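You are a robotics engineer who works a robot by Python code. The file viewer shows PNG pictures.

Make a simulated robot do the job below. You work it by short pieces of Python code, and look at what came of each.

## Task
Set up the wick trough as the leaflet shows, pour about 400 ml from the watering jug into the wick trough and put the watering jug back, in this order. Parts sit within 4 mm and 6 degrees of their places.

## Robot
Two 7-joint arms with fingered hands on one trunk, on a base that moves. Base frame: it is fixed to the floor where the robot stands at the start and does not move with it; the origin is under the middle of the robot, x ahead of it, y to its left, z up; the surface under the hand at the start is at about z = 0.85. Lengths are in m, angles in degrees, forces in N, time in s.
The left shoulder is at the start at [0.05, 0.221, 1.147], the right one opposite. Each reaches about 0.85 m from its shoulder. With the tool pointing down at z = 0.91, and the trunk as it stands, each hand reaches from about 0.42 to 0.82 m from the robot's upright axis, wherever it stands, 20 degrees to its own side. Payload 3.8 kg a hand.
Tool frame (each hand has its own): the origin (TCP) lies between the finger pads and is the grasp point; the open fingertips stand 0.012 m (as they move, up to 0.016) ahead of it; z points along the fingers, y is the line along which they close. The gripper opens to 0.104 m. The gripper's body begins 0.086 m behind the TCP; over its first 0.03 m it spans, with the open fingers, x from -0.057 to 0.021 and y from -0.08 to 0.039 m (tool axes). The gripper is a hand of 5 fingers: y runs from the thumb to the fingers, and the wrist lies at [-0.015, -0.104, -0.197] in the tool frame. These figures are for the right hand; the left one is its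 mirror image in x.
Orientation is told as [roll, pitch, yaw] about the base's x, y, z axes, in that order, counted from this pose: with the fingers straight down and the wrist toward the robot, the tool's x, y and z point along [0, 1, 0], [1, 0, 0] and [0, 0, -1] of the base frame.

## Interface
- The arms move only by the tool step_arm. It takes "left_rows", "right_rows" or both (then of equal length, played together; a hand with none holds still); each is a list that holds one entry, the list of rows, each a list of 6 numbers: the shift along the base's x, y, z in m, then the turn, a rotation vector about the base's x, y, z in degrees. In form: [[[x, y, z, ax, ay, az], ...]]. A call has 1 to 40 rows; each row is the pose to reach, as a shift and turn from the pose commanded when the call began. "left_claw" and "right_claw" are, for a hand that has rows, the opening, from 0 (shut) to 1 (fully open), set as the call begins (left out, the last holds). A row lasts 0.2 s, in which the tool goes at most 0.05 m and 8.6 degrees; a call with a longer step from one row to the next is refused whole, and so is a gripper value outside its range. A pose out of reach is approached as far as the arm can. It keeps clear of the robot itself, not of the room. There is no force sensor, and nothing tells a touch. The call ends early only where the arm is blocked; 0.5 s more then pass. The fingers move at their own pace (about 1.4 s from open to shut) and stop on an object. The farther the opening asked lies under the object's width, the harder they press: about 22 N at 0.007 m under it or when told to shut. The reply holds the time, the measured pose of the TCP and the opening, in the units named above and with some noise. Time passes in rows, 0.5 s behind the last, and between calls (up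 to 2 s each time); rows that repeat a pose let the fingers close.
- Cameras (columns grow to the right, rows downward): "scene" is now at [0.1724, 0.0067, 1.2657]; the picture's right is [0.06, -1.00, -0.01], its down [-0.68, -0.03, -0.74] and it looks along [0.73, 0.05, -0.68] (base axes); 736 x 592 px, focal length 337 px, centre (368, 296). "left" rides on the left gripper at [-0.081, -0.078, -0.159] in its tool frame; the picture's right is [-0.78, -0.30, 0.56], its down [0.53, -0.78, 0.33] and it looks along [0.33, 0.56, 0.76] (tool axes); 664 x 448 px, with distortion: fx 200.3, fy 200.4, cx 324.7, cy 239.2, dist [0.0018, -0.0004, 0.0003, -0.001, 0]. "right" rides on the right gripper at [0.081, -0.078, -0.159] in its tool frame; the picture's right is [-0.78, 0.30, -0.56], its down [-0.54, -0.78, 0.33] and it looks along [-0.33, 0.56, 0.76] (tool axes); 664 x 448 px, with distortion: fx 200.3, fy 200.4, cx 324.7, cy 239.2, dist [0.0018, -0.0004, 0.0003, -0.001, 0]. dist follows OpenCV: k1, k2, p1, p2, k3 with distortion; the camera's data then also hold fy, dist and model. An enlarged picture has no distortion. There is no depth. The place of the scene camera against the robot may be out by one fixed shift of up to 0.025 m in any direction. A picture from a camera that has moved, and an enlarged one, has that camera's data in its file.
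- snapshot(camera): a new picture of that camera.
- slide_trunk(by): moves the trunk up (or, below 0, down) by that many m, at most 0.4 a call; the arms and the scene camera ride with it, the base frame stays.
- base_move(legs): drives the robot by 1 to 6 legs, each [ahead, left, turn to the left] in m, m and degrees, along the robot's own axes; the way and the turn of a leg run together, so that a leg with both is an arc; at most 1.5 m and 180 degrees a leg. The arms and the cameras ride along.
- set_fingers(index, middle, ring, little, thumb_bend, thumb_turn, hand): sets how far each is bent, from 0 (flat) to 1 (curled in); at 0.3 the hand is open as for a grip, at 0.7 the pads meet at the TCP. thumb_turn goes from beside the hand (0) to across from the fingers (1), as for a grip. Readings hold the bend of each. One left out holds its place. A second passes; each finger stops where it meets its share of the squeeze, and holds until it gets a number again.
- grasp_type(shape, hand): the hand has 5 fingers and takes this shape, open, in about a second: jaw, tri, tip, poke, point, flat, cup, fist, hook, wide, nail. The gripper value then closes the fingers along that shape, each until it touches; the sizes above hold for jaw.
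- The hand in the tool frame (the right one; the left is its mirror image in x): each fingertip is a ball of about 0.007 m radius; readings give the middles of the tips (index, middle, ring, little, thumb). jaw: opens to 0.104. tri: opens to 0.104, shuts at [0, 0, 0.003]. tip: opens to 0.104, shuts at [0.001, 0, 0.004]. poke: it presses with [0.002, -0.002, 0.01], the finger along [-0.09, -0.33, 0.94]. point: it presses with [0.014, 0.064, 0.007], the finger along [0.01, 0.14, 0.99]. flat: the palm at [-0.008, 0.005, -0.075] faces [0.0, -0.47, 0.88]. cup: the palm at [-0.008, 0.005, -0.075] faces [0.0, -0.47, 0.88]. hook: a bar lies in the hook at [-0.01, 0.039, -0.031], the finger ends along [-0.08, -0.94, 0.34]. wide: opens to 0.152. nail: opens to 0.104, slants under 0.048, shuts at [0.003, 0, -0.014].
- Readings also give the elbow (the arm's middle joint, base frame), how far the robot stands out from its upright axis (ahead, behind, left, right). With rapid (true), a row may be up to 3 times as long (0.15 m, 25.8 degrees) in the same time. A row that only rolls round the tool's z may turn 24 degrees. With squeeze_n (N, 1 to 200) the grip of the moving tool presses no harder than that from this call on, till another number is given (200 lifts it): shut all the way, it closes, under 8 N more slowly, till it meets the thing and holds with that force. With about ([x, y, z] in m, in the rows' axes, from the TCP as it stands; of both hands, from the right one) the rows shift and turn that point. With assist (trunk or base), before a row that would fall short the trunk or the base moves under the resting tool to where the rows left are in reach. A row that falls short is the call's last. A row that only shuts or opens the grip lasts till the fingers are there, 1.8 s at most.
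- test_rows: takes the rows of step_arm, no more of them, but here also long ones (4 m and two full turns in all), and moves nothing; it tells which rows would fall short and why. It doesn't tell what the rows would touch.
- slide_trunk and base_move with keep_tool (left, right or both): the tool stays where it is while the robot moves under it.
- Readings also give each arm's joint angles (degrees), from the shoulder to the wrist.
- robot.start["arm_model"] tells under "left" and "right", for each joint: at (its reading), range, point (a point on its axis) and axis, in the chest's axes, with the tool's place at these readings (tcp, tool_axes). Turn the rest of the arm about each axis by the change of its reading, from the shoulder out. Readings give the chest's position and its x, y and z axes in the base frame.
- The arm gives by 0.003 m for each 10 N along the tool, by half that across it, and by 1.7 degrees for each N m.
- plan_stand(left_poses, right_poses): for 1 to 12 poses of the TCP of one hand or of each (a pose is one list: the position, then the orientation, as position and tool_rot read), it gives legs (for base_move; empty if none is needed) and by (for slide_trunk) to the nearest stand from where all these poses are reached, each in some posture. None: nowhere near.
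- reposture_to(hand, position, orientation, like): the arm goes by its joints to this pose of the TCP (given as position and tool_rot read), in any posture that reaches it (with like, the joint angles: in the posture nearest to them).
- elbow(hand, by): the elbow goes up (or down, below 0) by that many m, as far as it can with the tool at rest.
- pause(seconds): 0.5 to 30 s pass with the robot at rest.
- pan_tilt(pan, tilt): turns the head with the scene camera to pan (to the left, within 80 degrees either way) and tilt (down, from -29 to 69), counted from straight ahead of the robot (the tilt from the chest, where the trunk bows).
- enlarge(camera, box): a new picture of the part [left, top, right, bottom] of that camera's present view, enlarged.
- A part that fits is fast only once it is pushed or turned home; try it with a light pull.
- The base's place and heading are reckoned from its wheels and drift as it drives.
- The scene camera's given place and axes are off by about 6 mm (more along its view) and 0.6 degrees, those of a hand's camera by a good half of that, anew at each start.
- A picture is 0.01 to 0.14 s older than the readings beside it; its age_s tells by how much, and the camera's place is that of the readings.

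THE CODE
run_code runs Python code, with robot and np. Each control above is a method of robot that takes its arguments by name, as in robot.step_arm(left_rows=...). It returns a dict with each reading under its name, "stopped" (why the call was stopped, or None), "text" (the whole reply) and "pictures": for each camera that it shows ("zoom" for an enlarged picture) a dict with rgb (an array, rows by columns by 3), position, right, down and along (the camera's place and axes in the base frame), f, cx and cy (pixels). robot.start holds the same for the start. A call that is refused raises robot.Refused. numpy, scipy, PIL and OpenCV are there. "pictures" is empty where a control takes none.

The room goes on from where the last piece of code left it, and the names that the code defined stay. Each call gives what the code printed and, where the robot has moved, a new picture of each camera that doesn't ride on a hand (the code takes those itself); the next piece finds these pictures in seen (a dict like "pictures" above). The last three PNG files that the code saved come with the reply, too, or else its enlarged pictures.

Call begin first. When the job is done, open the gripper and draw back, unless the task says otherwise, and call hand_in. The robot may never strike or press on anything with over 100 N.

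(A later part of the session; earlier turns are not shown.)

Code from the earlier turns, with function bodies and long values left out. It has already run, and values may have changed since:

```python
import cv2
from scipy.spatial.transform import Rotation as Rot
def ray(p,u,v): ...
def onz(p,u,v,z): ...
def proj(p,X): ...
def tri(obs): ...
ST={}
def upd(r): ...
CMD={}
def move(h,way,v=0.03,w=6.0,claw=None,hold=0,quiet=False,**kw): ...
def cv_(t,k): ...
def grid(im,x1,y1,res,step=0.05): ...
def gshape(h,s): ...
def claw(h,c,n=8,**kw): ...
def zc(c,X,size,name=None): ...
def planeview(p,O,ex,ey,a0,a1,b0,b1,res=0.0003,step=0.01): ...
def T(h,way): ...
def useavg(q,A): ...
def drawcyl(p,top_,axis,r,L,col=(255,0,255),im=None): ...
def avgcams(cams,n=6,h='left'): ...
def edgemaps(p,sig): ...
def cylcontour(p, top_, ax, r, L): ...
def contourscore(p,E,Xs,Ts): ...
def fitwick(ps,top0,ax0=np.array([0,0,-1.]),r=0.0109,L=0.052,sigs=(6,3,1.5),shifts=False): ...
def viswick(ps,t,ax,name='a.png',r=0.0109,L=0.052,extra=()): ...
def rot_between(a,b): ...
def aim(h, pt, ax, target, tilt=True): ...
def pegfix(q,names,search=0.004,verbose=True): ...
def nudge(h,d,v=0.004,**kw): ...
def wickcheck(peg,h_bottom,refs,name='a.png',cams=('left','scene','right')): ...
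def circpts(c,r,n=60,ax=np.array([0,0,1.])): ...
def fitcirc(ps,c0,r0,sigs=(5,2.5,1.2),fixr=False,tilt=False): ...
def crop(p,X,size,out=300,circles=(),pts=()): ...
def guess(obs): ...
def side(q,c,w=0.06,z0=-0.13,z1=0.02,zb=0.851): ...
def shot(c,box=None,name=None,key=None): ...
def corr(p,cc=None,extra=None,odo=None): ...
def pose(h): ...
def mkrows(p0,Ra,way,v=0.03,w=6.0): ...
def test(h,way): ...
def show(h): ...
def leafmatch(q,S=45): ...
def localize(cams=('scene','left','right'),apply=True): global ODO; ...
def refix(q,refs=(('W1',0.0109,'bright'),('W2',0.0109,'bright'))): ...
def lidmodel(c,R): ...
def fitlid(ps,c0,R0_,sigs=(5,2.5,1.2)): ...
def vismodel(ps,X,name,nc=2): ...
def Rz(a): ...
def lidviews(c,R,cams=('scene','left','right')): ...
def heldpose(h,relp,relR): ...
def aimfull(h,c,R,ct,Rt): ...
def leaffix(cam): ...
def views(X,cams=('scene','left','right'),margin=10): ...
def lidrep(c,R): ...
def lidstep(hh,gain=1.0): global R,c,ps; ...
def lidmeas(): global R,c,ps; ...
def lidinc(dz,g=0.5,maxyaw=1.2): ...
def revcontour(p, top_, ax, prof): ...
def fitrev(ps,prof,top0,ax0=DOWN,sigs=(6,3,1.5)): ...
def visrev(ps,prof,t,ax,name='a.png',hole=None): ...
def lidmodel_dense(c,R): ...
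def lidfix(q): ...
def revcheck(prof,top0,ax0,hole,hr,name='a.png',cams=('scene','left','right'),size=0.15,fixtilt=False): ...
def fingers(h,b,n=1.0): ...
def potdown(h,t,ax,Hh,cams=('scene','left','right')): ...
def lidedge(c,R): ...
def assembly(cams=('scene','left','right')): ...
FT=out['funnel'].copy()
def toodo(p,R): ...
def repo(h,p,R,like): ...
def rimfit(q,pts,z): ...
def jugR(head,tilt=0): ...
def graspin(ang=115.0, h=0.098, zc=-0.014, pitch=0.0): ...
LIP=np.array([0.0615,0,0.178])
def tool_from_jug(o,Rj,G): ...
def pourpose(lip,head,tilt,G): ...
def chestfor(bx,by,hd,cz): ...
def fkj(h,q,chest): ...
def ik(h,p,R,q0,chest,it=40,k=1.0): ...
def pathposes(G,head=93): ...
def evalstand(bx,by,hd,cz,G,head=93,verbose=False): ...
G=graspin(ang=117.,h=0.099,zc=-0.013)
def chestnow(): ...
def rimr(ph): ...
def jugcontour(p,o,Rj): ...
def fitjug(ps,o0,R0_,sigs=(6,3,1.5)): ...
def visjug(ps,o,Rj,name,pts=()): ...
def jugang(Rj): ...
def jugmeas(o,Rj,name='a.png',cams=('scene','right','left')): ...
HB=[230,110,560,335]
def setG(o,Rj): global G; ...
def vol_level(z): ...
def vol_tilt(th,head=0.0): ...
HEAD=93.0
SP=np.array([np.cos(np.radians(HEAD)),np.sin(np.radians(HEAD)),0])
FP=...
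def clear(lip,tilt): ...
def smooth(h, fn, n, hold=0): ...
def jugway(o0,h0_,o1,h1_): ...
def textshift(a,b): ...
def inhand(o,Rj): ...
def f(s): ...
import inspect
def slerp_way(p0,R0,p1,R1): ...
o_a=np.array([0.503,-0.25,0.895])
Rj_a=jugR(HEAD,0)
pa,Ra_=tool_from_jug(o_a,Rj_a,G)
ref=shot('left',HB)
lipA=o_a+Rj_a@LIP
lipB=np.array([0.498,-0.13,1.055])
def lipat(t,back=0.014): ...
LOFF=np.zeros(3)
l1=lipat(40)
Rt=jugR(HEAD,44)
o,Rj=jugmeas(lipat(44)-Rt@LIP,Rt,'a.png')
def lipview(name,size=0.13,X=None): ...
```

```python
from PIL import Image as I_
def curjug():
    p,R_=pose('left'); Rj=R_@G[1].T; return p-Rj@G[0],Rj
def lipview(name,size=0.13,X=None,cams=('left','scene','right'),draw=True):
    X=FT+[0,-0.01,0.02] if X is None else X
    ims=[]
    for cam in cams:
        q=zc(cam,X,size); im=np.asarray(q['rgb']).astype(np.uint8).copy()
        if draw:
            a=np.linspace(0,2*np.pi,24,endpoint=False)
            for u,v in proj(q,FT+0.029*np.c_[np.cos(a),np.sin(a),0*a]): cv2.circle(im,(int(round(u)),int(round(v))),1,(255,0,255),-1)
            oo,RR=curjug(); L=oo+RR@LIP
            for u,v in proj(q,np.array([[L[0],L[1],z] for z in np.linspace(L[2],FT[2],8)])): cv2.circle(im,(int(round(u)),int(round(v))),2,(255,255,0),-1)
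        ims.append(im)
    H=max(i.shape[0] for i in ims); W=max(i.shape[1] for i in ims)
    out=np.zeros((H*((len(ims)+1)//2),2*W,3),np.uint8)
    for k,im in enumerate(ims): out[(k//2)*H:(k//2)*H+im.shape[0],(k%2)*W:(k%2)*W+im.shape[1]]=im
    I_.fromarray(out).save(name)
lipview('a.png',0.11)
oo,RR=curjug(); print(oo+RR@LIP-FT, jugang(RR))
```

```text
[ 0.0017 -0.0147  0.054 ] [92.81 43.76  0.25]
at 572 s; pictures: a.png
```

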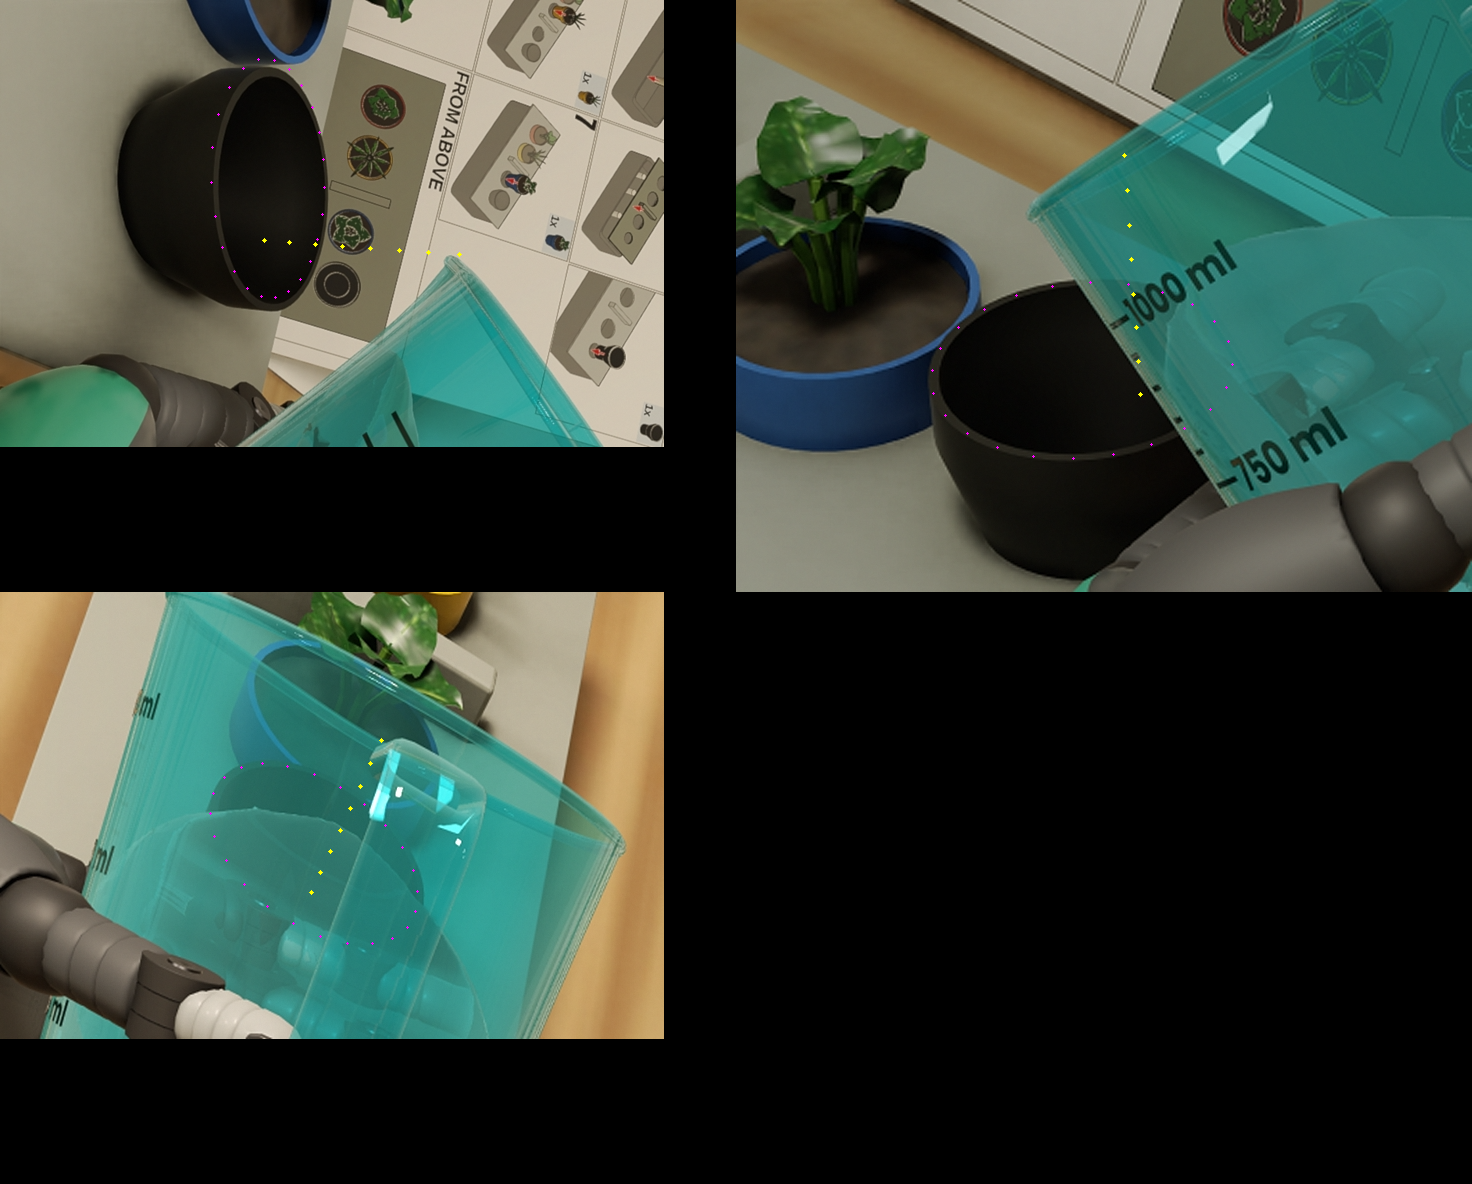

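```python
f=corr(shot('left')); uv=proj(f,FT+[0,-0.012,0.015])[0]; print(uv)
BX=[uv[0]-80,uv[1]-54,uv[0]+80,uv[1]+54]
def tiltway(t0,t1,n,ease=False):
    ss=[(0.5-0.5*np.cos(np.pi*i/n)) if ease else i/n for i in range(1,n+1)]
    return [pourpose(lipat(t0+(t1-t0)*s),HEAD,t0+(t1-t0)*s,G) for s in ss]
t_0=ST['clock']
move('left',tiltway(44,54,30),v=0.049,w=8.5,quiet=True); t_1=ST['clock']
s1=shot('left',BX,'b.png')
move('left',tiltway(54,46,5,True),v=0.049,w=8.5,hold=4,quiet=True); t_2=ST['clock']
print(t_0,t_1,t_2, textshift(ref,shot('left',HB)))
lipview('a.png',0.16,draw=False)
```

```text
[310.3619 168.2761]
572.3 578.7 580.9 [(-0.3, -1.2), (-0.1, -1.0), (-0.4, -1.0)]
at 581 s; pictures: scene, b.png, a.png
```

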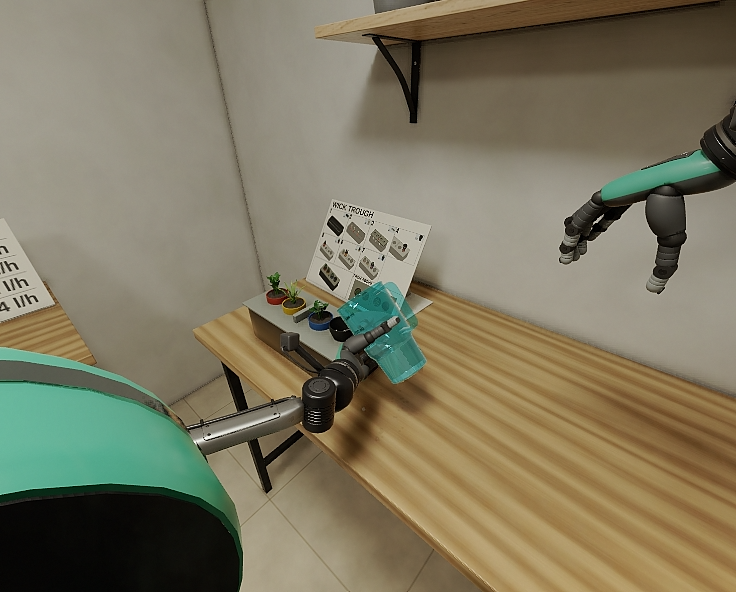

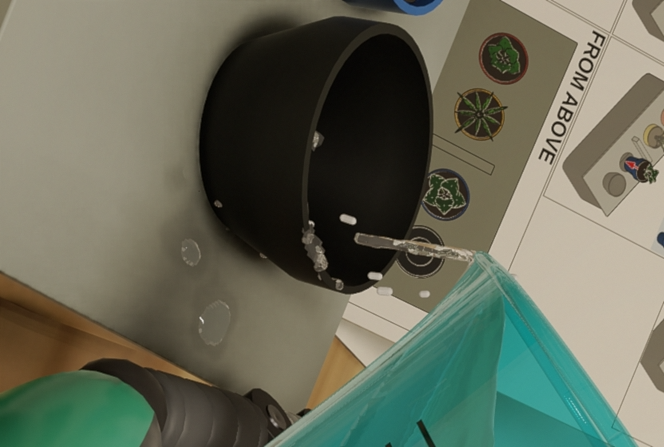

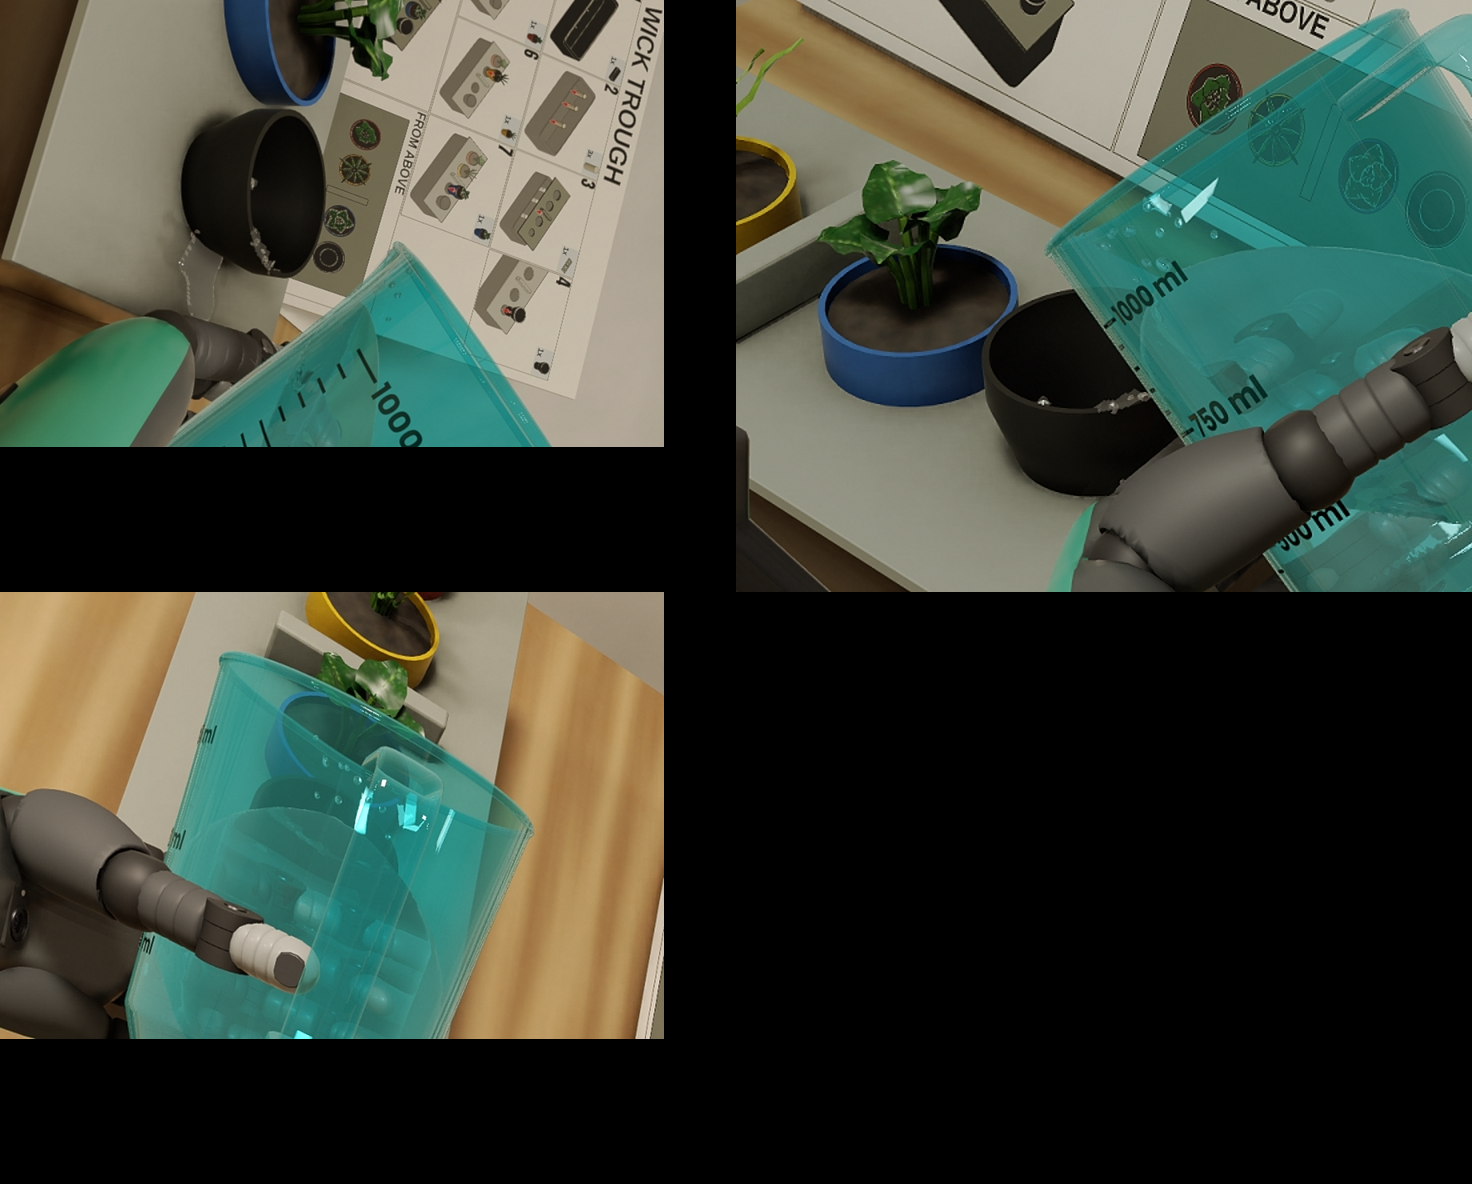

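```python
X=FT+[-0.012,-0.022,-0.015]
qa=zc('left',X,0.07,'a.png'); qb=zc('scene',FT+[0,-0.012,0.03],0.10,'b.png'); qc=zc('right',FT+[0,-0.015,0.04],0.08,'c.png')
q1=corr(s1)
for nm,uv,z in [('rim drops',(310,235),FT[2]),('rim drops',(322,265),FT[2]),('rim drop',(339,285),FT[2]),('rim drop',(317,140),FT[2]),('puddle1',(190,252),0.955),('puddle2',(214,322),0.955)]:
    print(nm,(onz(q1,uv,z)-FT)*1000)
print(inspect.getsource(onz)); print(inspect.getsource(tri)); print(q1['position']-FT)
```

```text
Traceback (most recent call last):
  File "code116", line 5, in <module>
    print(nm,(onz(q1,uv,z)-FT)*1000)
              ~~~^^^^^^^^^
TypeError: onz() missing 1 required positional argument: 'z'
at 584 s; pictures: a.png, b.png, c.png
```

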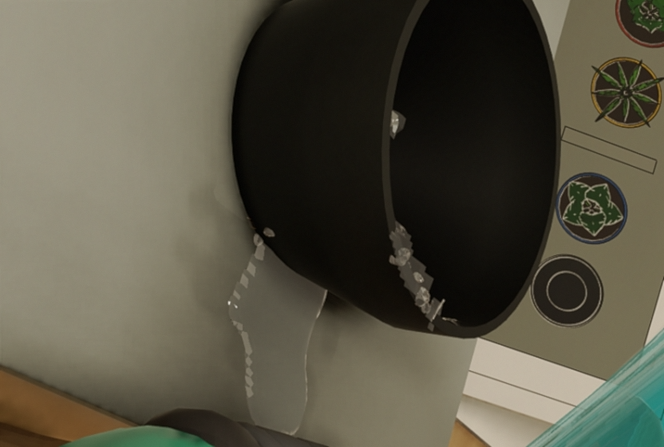

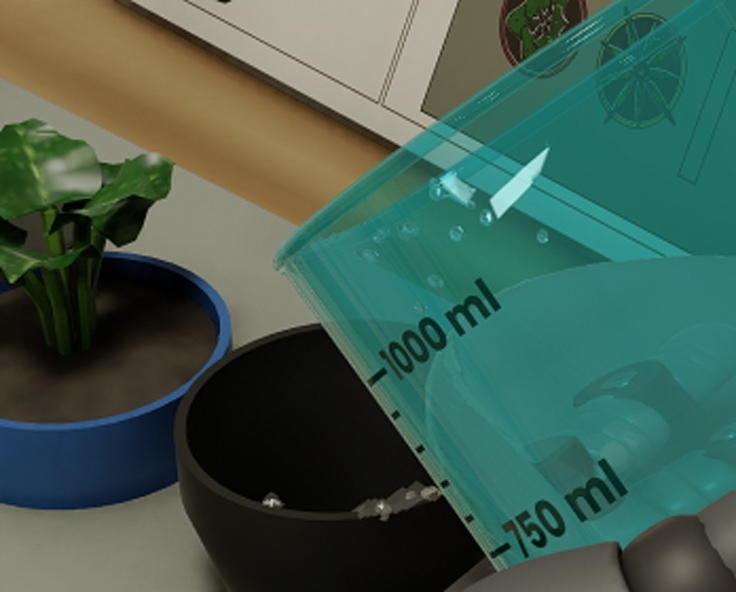

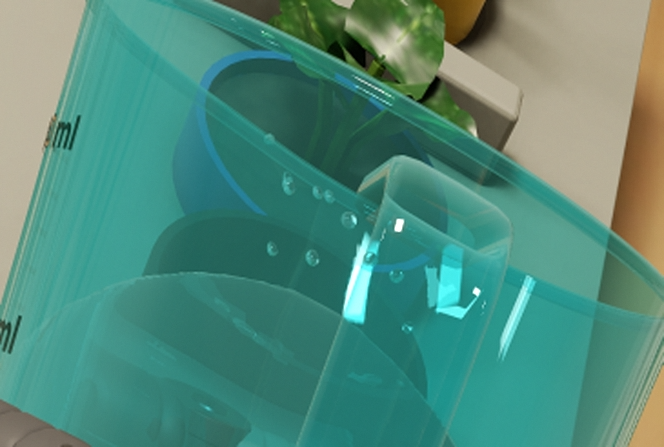

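```python
print(q1['position']-FT)
for nm,uv,z in [('rim drops',(310,235),FT[2]),('rim drops',(322,265),FT[2]),('rim drop',(339,285),FT[2]),('rim drop',(317,140),FT[2]),('puddle1',(190,252),0.955),('puddle2',(214,322),0.955)]:
    print(nm,(onz(q1,*uv,z)-FT)*1000)
for uv in [(262,232),(230,305),(250,380),(252,425),(298,432),(308,350),(325,292)]: print('puddle',(onz(qa,*uv,0.955)-FT)*1000)
for uv in [(272,500),(362,510),(440,492)]: print('rim scene',(onz(qb,*uv,FT[2])-FT)*1000)
```

```text
[-0.1646 -0.0837  0.1049]
rim drops [-10.4316 -25.4414   0.    ]
rim drops [ -1.141  -28.0524   0.    ]
rim drop [  9.3253 -28.0956   0.    ]
rim drop [-22.0025  -9.7306   0.    ]
puddle1 [ -3.6735 -34.9643 -34.3   ]
puddle2 [ 15.6201 -45.3208 -34.3   ]
puddle [ -6.1629 -21.7404 -34.3   ]
puddle [ -8.0903 -36.191  -34.3   ]
puddle [  2.3592 -45.5798 -34.3   ]
puddle [  6.4845 -52.5675 -34.3   ]
puddle [ 19.559  -49.1883 -34.3   ]
puddle [ 15.0788 -34.3901 -34.3   ]
puddle [ 14.7074 -22.8285 -34.3   ]
rim scene [-24.459   -9.2703   0.    ]
rim scene [-15.9067 -22.6292  -0.    ]
rim scene [ -3.4327 -28.5866   0.    ]
at 584 s; pictures: none, as the robot has not moved
```

```python
p54,R54=pourpose(lipat(54),HEAD,54,G); L54=lipat(54)
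def onplane(q,u,v,P,n):
    o_,d=ray(q,u,v); return o_+d*((P-o_)@n)/(d@n)
NS=np.cross([0,0,1],SP)
for nm,uv in [('lip',(480,254)),('stream a',(470,258)),('stream b',(415,247)),('stream end',(356,238)),('drop',(347,219)),('drop',(375,276)),('drop',(385,291)),('drop',(424,293))]:
    X=onplane(q1,*uv,L54,NS); print(nm,'fwd of funnel centre',round((X-FT)@SP*1000,1),'h',round((X-FT)[2]*1000,1))
im=np.asarray(s1['rgb']).astype(np.uint8); I_.fromarray(cv2.resize(im[120:380,170:560],None,fx=3,fy=3,interpolation=cv2.INTER_CUBIC)).save('a.png')
zc('scene',[0.47,-0.13,0.851],0.25,'b.png'); zc('left',[0.52,-0.10,0.88],0.25,'c.png')
```

```text
lip fwd of funnel centre -15.2 h 34.8
stream a fwd of funnel centre -16.6 h 32.9
stream b fwd of funnel centre -17.4 h 19.3
stream end fwd of funnel centre -18.9 h 4.2
drop fwd of funnel centre -15.1 h -0.0
drop fwd of funnel centre -26.2 h 12.6
drop fwd of funnel centre -28.9 h 16.4
drop fwd of funnel centre -26.9 h 25.7
at 587 s; pictures: a.png, b.png, c.png
```

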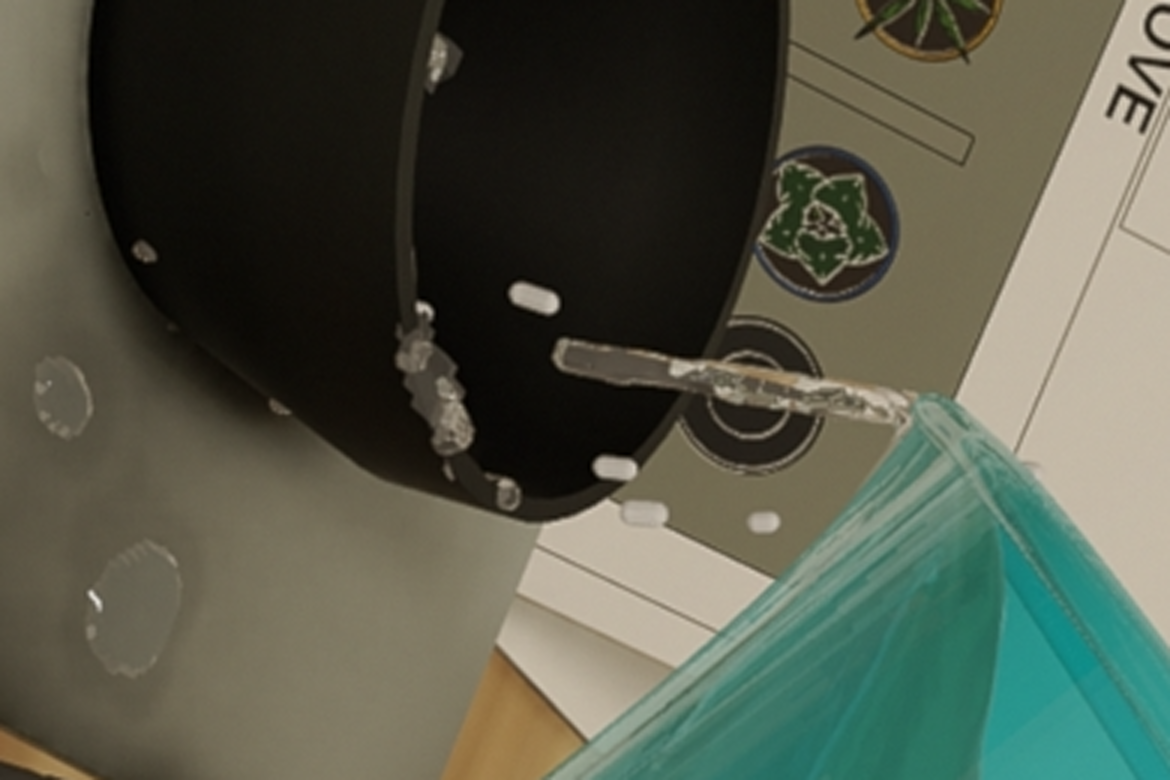

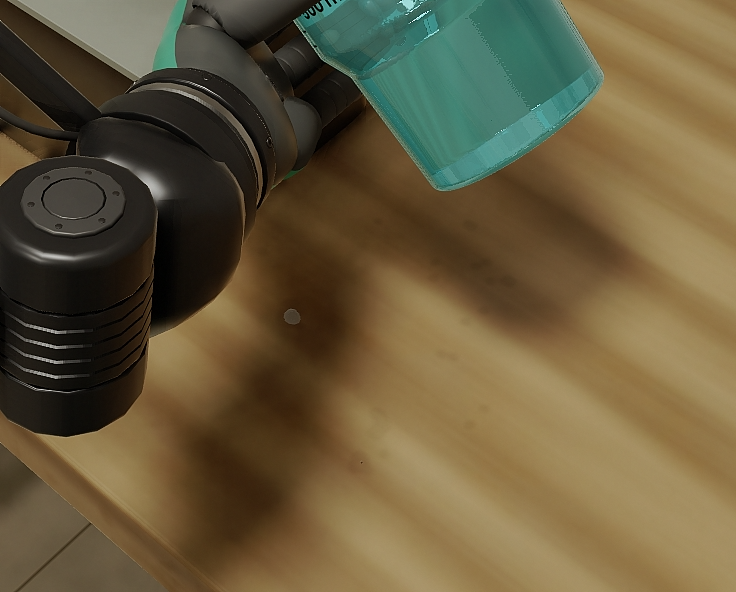

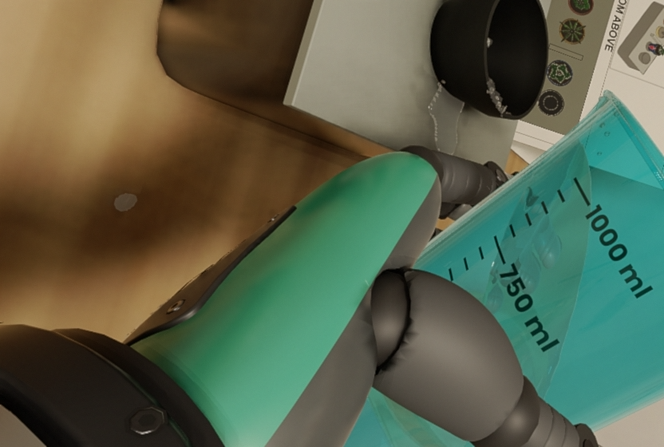

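```python
move('left',tiltway(46,40,8,True),v=0.049,w=8.5,quiet=True)
l1=lipat(40)
smooth('left',lambda s:pourpose(l1+(lipB-l1)*s,HEAD,40-8*s,G),16)
smooth('left',lambda s:pourpose(lipB+(lipA-lipB)*s,HEAD,32-32*s,G),26,hold=5)
upd(robot.pause(seconds=3))
print(textshift(ref,shot('left',HB)))
o,Rj=jugmeas(o_a,Rj_a,'a.png')
qs=zc('scene',o+[0,0,0.095],0.10,'b.png'); ql=zc('left',o+[-0.02,0,0.10],0.10,'c.png')
```

```text
left pos [ 0.5141 -0.2213  1.0275] rot [-106.4   27.    72. ] w 0.1148 q [-10.4, 41.5, -17.2, 113.5, 126.2, 49.9, 32.4] elb [0.0013, -0.1421, 1.0562] chest [-0.0188, -0.5526, 1.2859] 
left pos [ 0.513  -0.251   1.0007] rot [-95.4  -3.2  74.6] w 0.1148 q [-5.8, 41.1, -26.9, 105.0, 105.9, 55.0, 19.9] elb [0.0165, -0.1486, 1.0552] chest [-0.0187, -0.5526, 1.2852] 
[(-0.9, -1.1), (-0.3, -0.7), (-1.1, -0.8)]
jug foot [ 0.5031 -0.2515  0.8959] head,tilt,side [94.4   0.35 -0.2 ] lip [ 0.4977 -0.1892  1.0735] 3.47
at 603 s; pictures: scene, a.png, b.png, c.png
```

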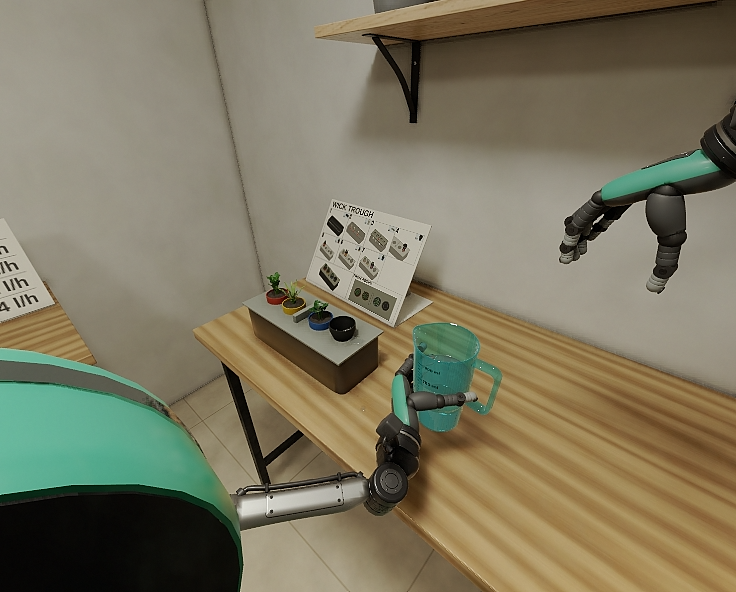

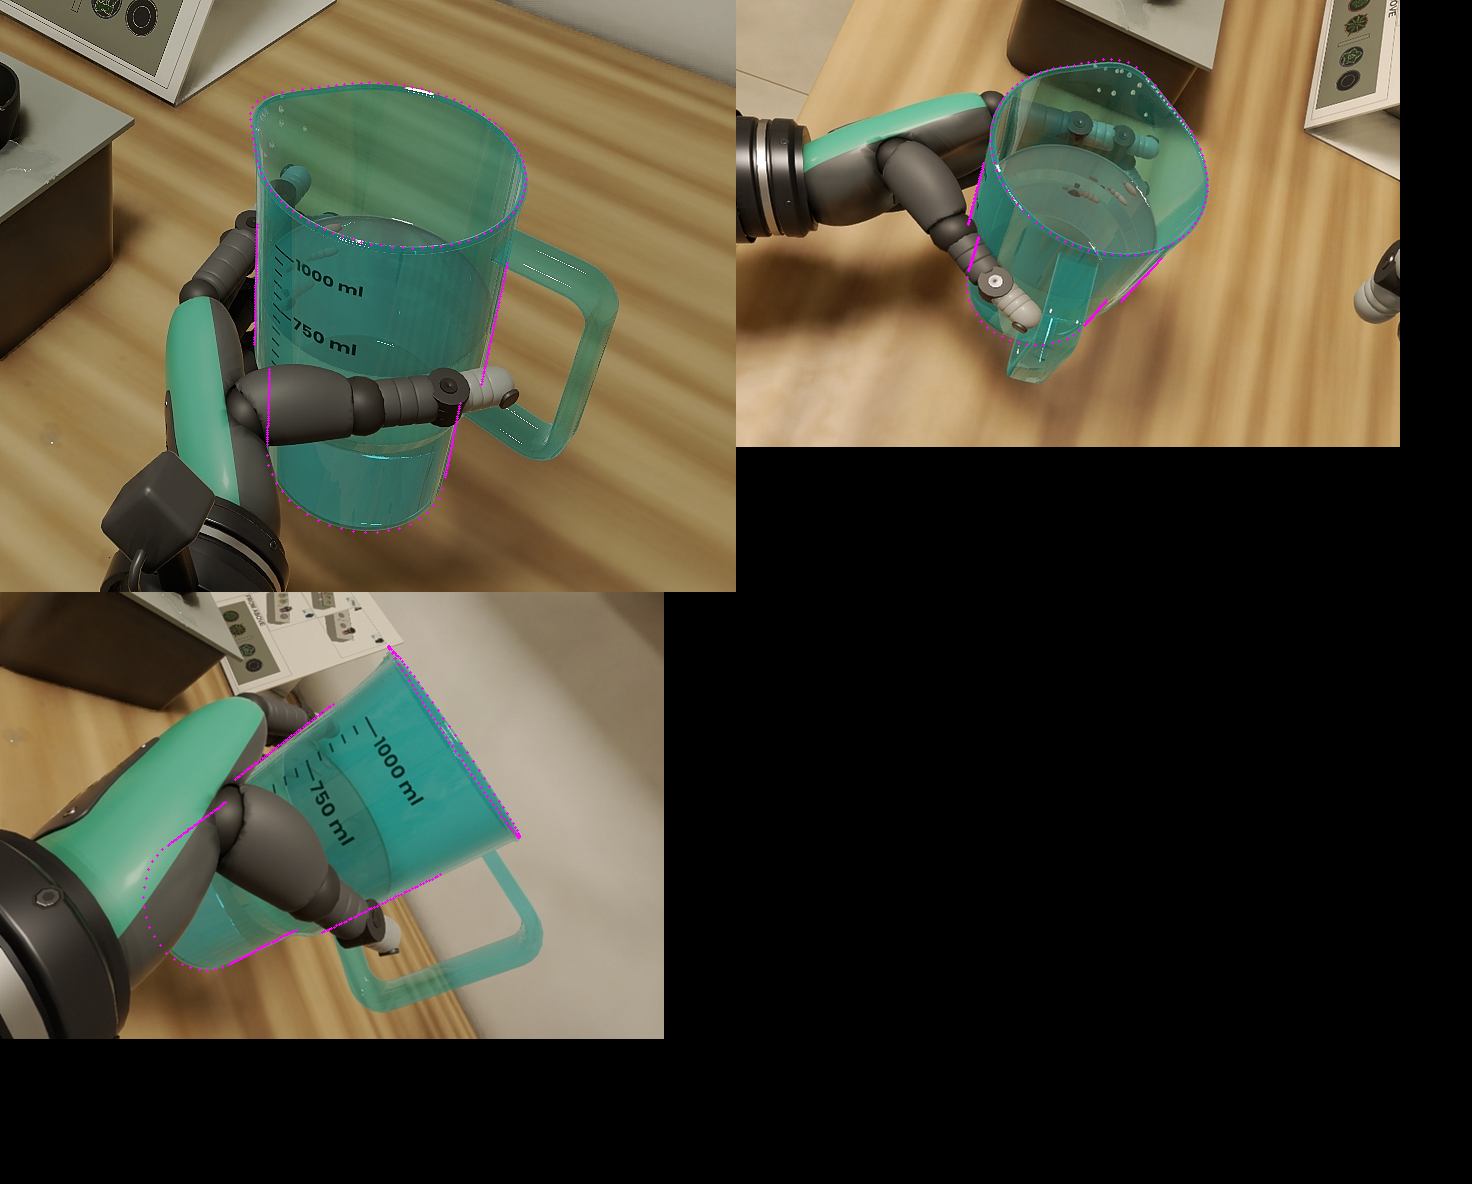

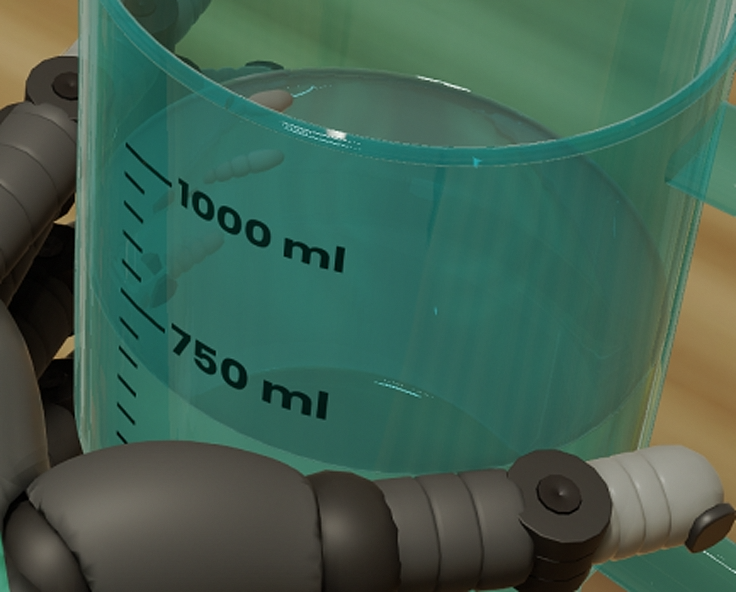

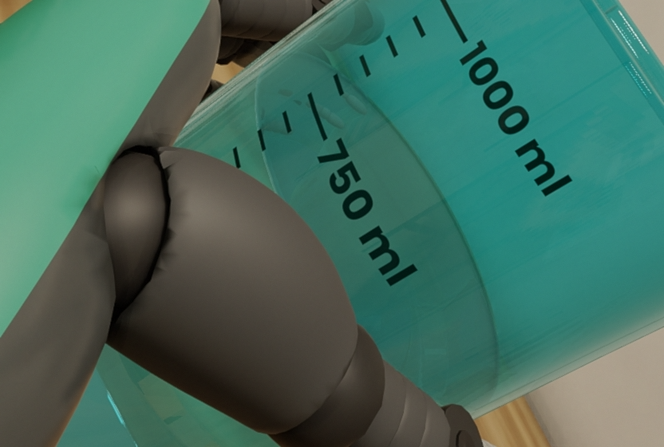

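```python
p,R_=pose('left'); X=p+R_@np.array([-0.004,0.05,-0.035])
fa=zc('right',X,0.13,'a.png'); fb=zc('scene',X,0.13,'b.png'); zc('scene',FT+[0,-0.03,-0.03],0.12,'c.png')
```

```text
at 603 s; pictures: a.png, b.png, c.png
```

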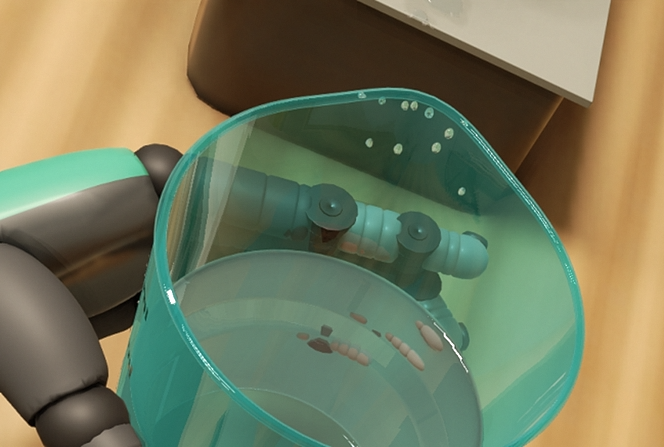

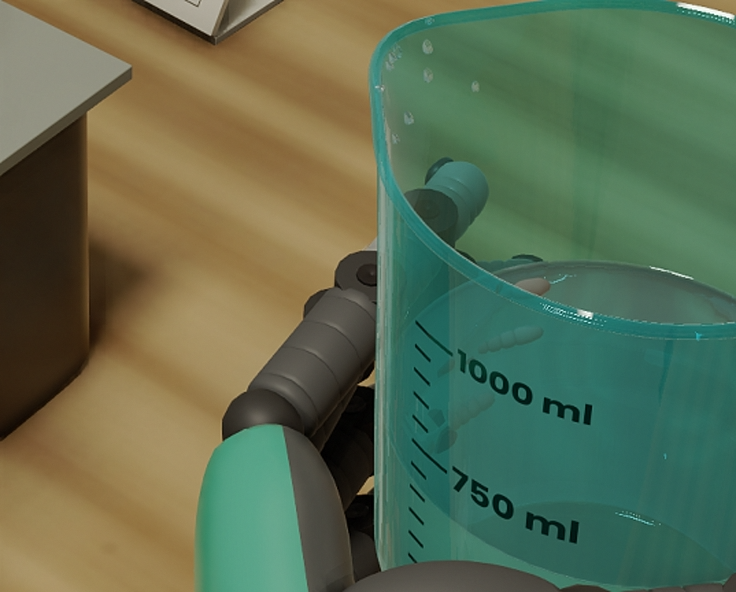

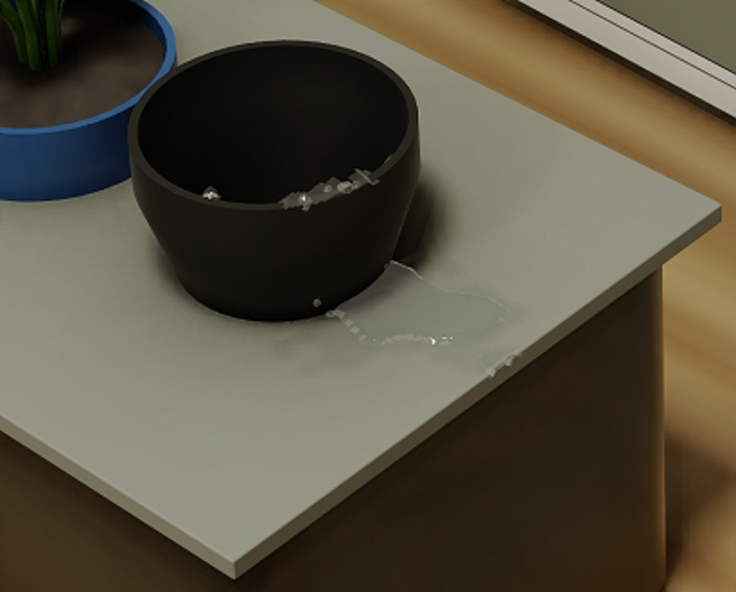

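```python
p,R_=pose('left')
pts={}
for nm,ua,ub in [('PIP',(333,205),(368,272)),('DIP',(419,232),(432,207)),('MCP',(158,175),(262,428)),('tip',(468,256),(462,188))]:
    X,e=tri([(fa,*ua),(fb,*ub)]); Xt=R_.T@(X-p); Xj=Rj.T@(X-o); pts[nm]=Xt
    print(nm,'tool',Xt,'jug',Xj,np.round(e,4))
print(ST['left_fingertips'])
```

```text
PIP tool [-0.0158  0.0488 -0.037 ] jug [0.0571 0.0094 0.1201] [0.0002 0.0002]
DIP tool [-0.0157  0.0571 -0.0133] jug [ 0.0568 -0.0155  0.1226] [0.0004 0.0004]
MCP tool [-0.0111  0.0287 -0.0789] jug [0.0527 0.055  0.1105] [0.0001 0.0001]
tip tool [-0.0074  0.0647  0.0012] jug [ 0.0593 -0.0325  0.1161] [0.0006 0.0006]
[[-0.0058, 0.0638, 0.0], [0.0156, 0.0471, 0.0056], [0.0359, 0.0447, 0.0036], [0.0531, 0.0419, -0.0131], [0.0012, -0.0655, -0.0014]]
at 603 s; pictures: none, as the robot has not moved
```

```python
FPj=[]
for zj in [0.114,0.093,0.073,0.054]:
    ex=0.0 if zj>0.1 else 0.003
    for a,b in [((0.045,0.080),(0.053,0.055)),((0.053,0.055),(0.057+ex,0.010)),((0.057+ex,0.010),(0.057,-0.015)),((0.057,-0.015),(0.059 if zj>0.1 else 0.045,-0.033))]:
        for s in np.linspace(0,1,5): FPj.append([a[0]+(b[0]-a[0])*s,a[1]+(b[1]-a[1])*s,zj])
FPj=np.array(FPj); FP_old=FP.copy()
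FP=(FPj-G[0])@G[1]
def lipat(t,back=0.003):
    h=np.interp(t,[35,40,44,48,52,56,60,65,72,80],[0.070,0.060,0.053,0.045,0.037,0.031,0.026,0.021,0.018,0.018])
    b=np.interp(t,[35,40,44,48],[0.045,0.030,0.014,back])
    return FT-SP*b+[0,0,h]+LOFF
for t in [40,44,46,48,50,52,54,56,58,60,65,70,75,78]:
    print(t,np.round((lipat(t)-FT)*1000),clear(lipat(t),t),round(vol_tilt(t)),round(vol_tilt(t,0.007)),round(vol_tilt(t,0.011)))
print(T('left',[pourpose(lipat(t),HEAD,t,G) for t in [20,40,46,52,58,64,70,78]]))
```

```text
40 [  2. -30.  60.] [27. 35. 49. 49. 75.] 793 867 907
44 [  1. -14.  53.] [18. 21. 39. 36. 77.] 734 812 855
46 [ 0. -8. 49.] [15. 17. 36. 31. 78.] 702 782 826
48 [ 0. -3. 45.] [12. 12. 32. 26. 79.] 668 750 796
50 [ 0. -3. 41.] [11. 13. 32. 25. 81.] 633 716 764
52 [ 0. -3. 37.] [11. 14. 32. 23. 82.] 597 681 730
54 [ 0. -3. 34.] [11. 15. 33. 22. 84.] 559 645 694
56 [ 0. -3. 31.] [12. 17. 33. 20. 87.] 518 607 657
58 [ 0. -3. 29.] [13. 18. 34. 19. 90.] 473 565 618
60 [ 0. -3. 26.] [14. 19. 35. 18. 93.] 426 521 576
65 [ 0. -3. 21.] [ 17.  21.  37.  16. 103.] 296 393 452
70 [ 0. -3. 19.] [ 22.  23.  41.  17. 116.] 177 263 319
75 [ 0. -3. 18.] [ 26.  24.  46.  16. 130.] 78 147 196
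78 [ 0. -3. 18.] [ 30.  26.  50.  16. 139.] 33 88 132
every row is in reach
left fingertips at the last pose, as now bent (base frame): [[0.525, -0.059, 0.997], [0.53, -0.084, 1.01], [0.531, -0.105, 1.006], [0.517, -0.123, 0.999], [0.487, -0.102, 1.112]]
at 603 s; pictures: scene
```

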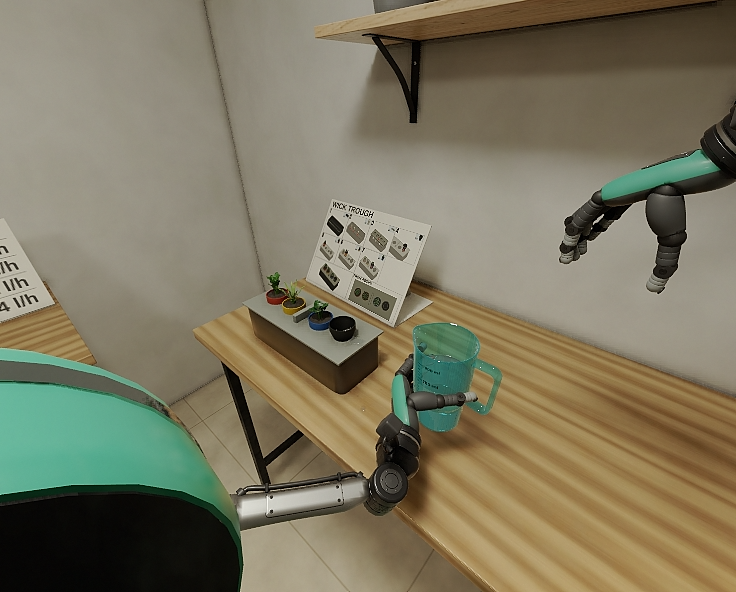

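```python
def lipat(t,back=None):
    h=np.interp(t,[35,40,44,48,52,56,60,65,72,80],[0.070,0.060,0.052,0.043,0.034,0.027,0.022,0.017,0.014,0.014])
    b=np.interp(t,[35,40,44,48,56,59,80],[0.045,0.030,0.014,0.001,0.001,0.005,0.005]) if back is None else back
    return FT-SP*b+[0,0,h]+LOFF
print([(t,clear(lipat(t),t)[:4]) for t in [44,48,50,52,54,56,58,60,65,72]])
smooth('left',lambda s:pourpose(lipA+(lipB-lipA)*s,HEAD,36*s,G),26)
l1=lipat(40)
smooth('left',lambda s:pourpose(lipB+(l1-lipB)*s,HEAD,36+4*s,G),20)
move('left',tiltway(40,48,20,True),v=0.049,w=8.5,hold=6)
oo,RR=curjug(); print(oo+RR@LIP-FT, jugang(RR), textshift(ref,shot('left',HB)))
lipview('a.png',0.14)
```

```text
[(44, array([17., 21., 38., 35.])), (48, array([10., 10., 29., 23.])), (50, array([ 8., 11., 29., 21.])), (52, array([ 7., 12., 29., 19.])), (54, array([ 7., 13., 29., 18.])), (56, array([ 7., 15., 29., 16.])), (58, array([10., 18., 31., 16.])), (60, array([12., 21., 32., 15.])), (65, array([15., 23., 34., 13.])), (72, array([19., 25., 40., 12.]))]
left pos [ 0.5127 -0.2226  1.0351] rot [-108.2   30.6   71.5] w 0.1148 q [-10.4, 40.6, -16.2, 115.0, 129.0, 49.9, 32.7] elb [0.0023, -0.1479, 1.058] chest [-0.0187, -0.5525, 1.2856] 
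left pos [ 0.5109 -0.1207  1.0349] rot [-109.8   34.4   70.7] w 0.1148 q [-18.9, 50.3, -3.0, 110.4, 134.9, 39.1, 44.5] elb [-0.0178, -0.1074, 1.0975] chest [-0.0208, -0.5516, 1.2858] 
left pos [ 0.5083 -0.0925  1.0314] rot [-113.8   41.8   68.2] w 0.1147 q [-21.5, 51.0, 1.9, 108.7, 140.0, 33.6, 49.5] elb [-0.0251, -0.1044, 1.1061] chest [-0.0209, -0.5515, 1.2858] 
[ 0.0001 -0.0018  0.0441] [92.97 48.04  0.22] [(-1.0, -1.5), (-0.3, -1.1), (-1.0, -1.1)]
at 618 s; pictures: scene, a.png
```

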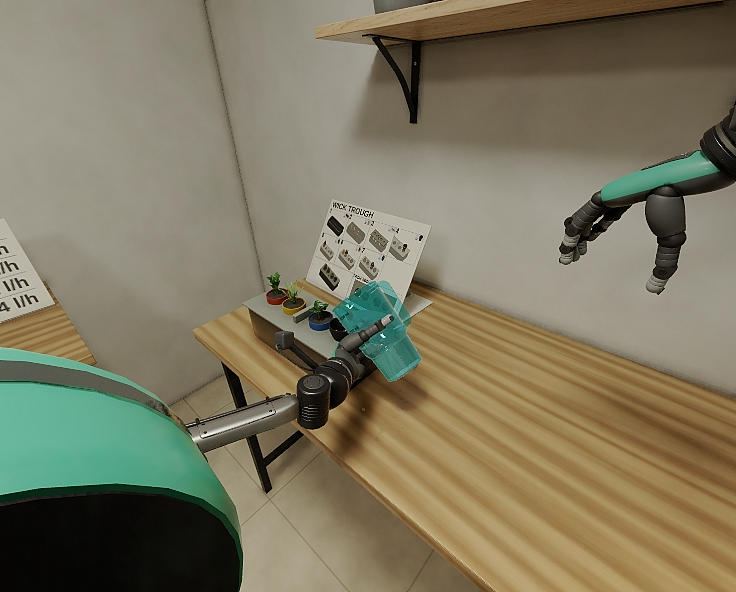

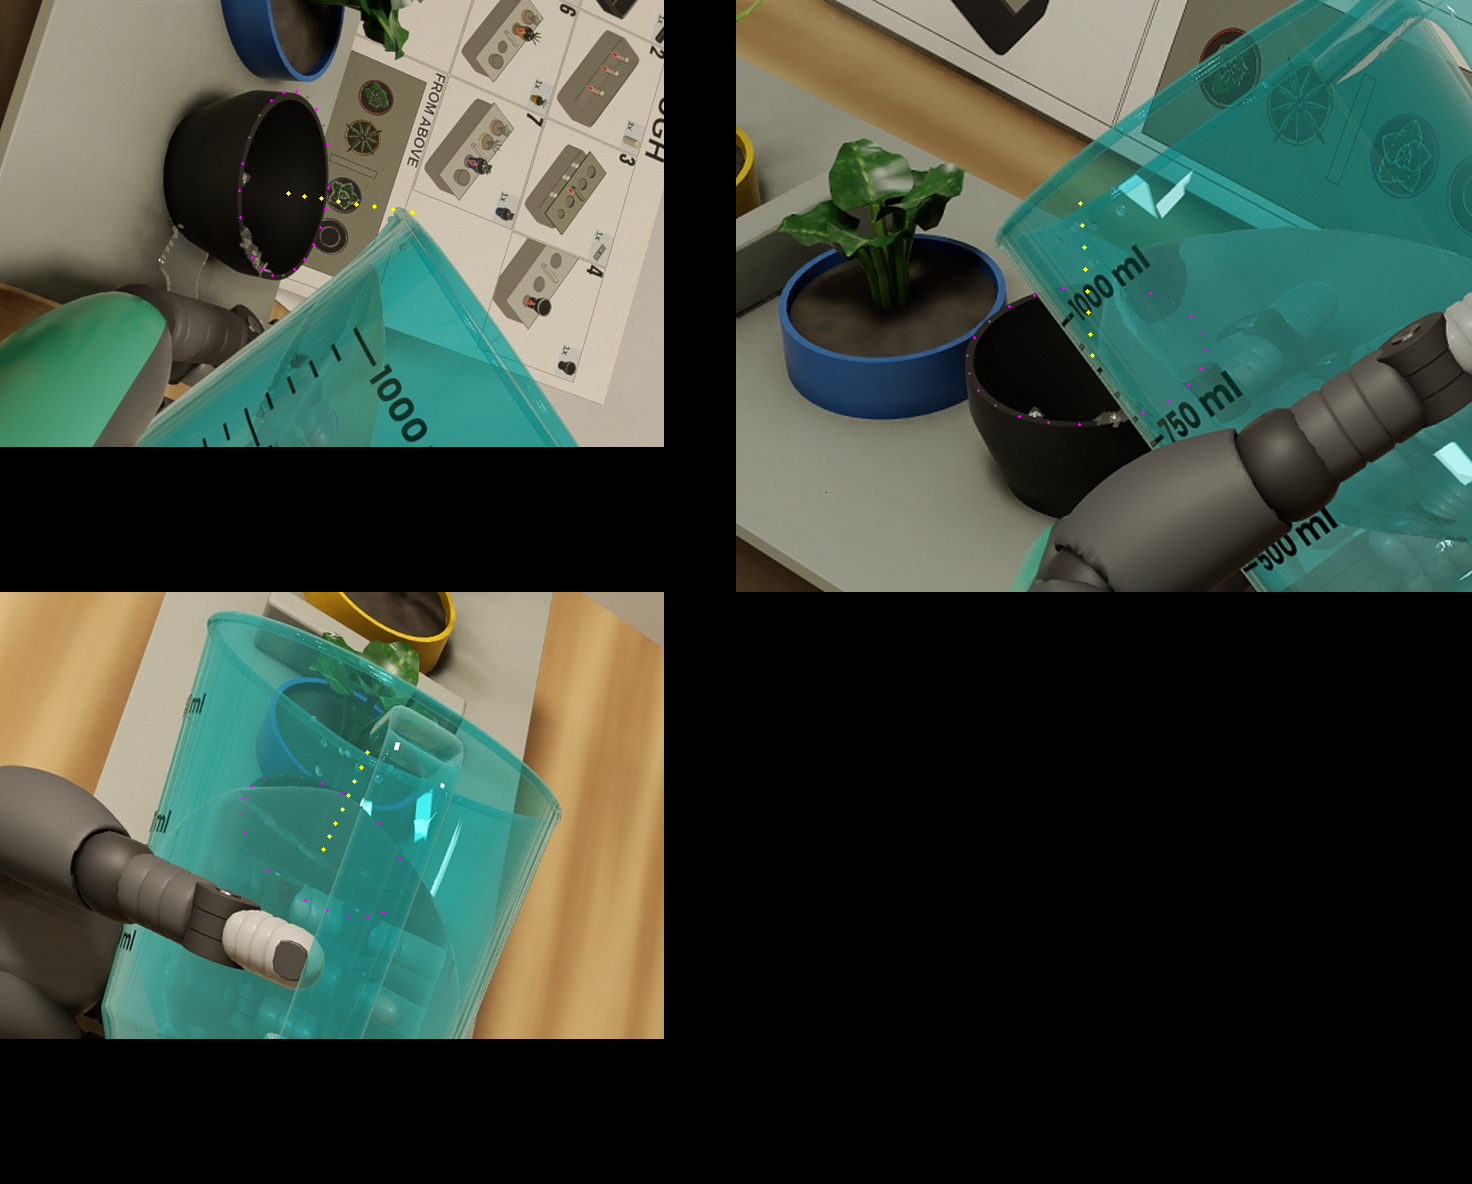

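```python
LOFF=np.array([0.001,0,0])
def prof(ts): return [pourpose(lipat(t),HEAD,t,G) for t in ts]
def grab():
    out=[]
    for cam,sz in [('left',0.12),('scene',0.12)]:
        out.append(zc(cam,FT+[0,-0.005,0.005],sz))
    return out
def tile(qs,name,cols=2):
    ims=[np.asarray(q['rgb']).astype(np.uint8) for q in qs]
    H=max(i.shape[0] for i in ims); W=max(i.shape[1] for i in ims)
    out=np.zeros((H*((len(ims)+cols-1)//cols),cols*W,3),np.uint8)
    for k,im in enumerate(ims): out[(k//cols)*H:(k//cols)*H+im.shape[0],(k%cols)*W:(k%cols)*W+im.shape[1]]=im
    I_.fromarray(out).save(name)
LOG=[]
def pour(ts,hold=0):
    c0=ST['clock']; ok=move('left',prof(ts),v=0.049,w=8.5,hold=hold,quiet=True); LOG.append((c0,list(ts),hold,ST['clock'],jugang(curjug()[1])[1])); return ok
ok=pour([48.4,49.2,50.3,51.6,53.0,54.3,55.4,56.2,56.7,57.1,57.4,57.7])
g1=grab()
if ok: ok=pour(list(np.linspace(58.0,60.0,8)))
g2=grab()
pour([58.5,56,53.5,52,51.5],hold=8)
g3=grab()
tile(g1+g2,'a.png'); tile(g3,'b.png')
print([(l[0],l[3],l[4]) for l in LOG], textshift(ref,shot('left',HB)))
```

```text
[(618.2, 620.9, np.float64(57.56)), (620.9, 622.7, np.float64(59.77)), (622.7, 625.5, np.float64(51.38))] [(-0.7, -1.7), (-0.2, -1.2), (-0.9, -1.3)]
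at 626 s; pictures: scene, a.png, b.png
```

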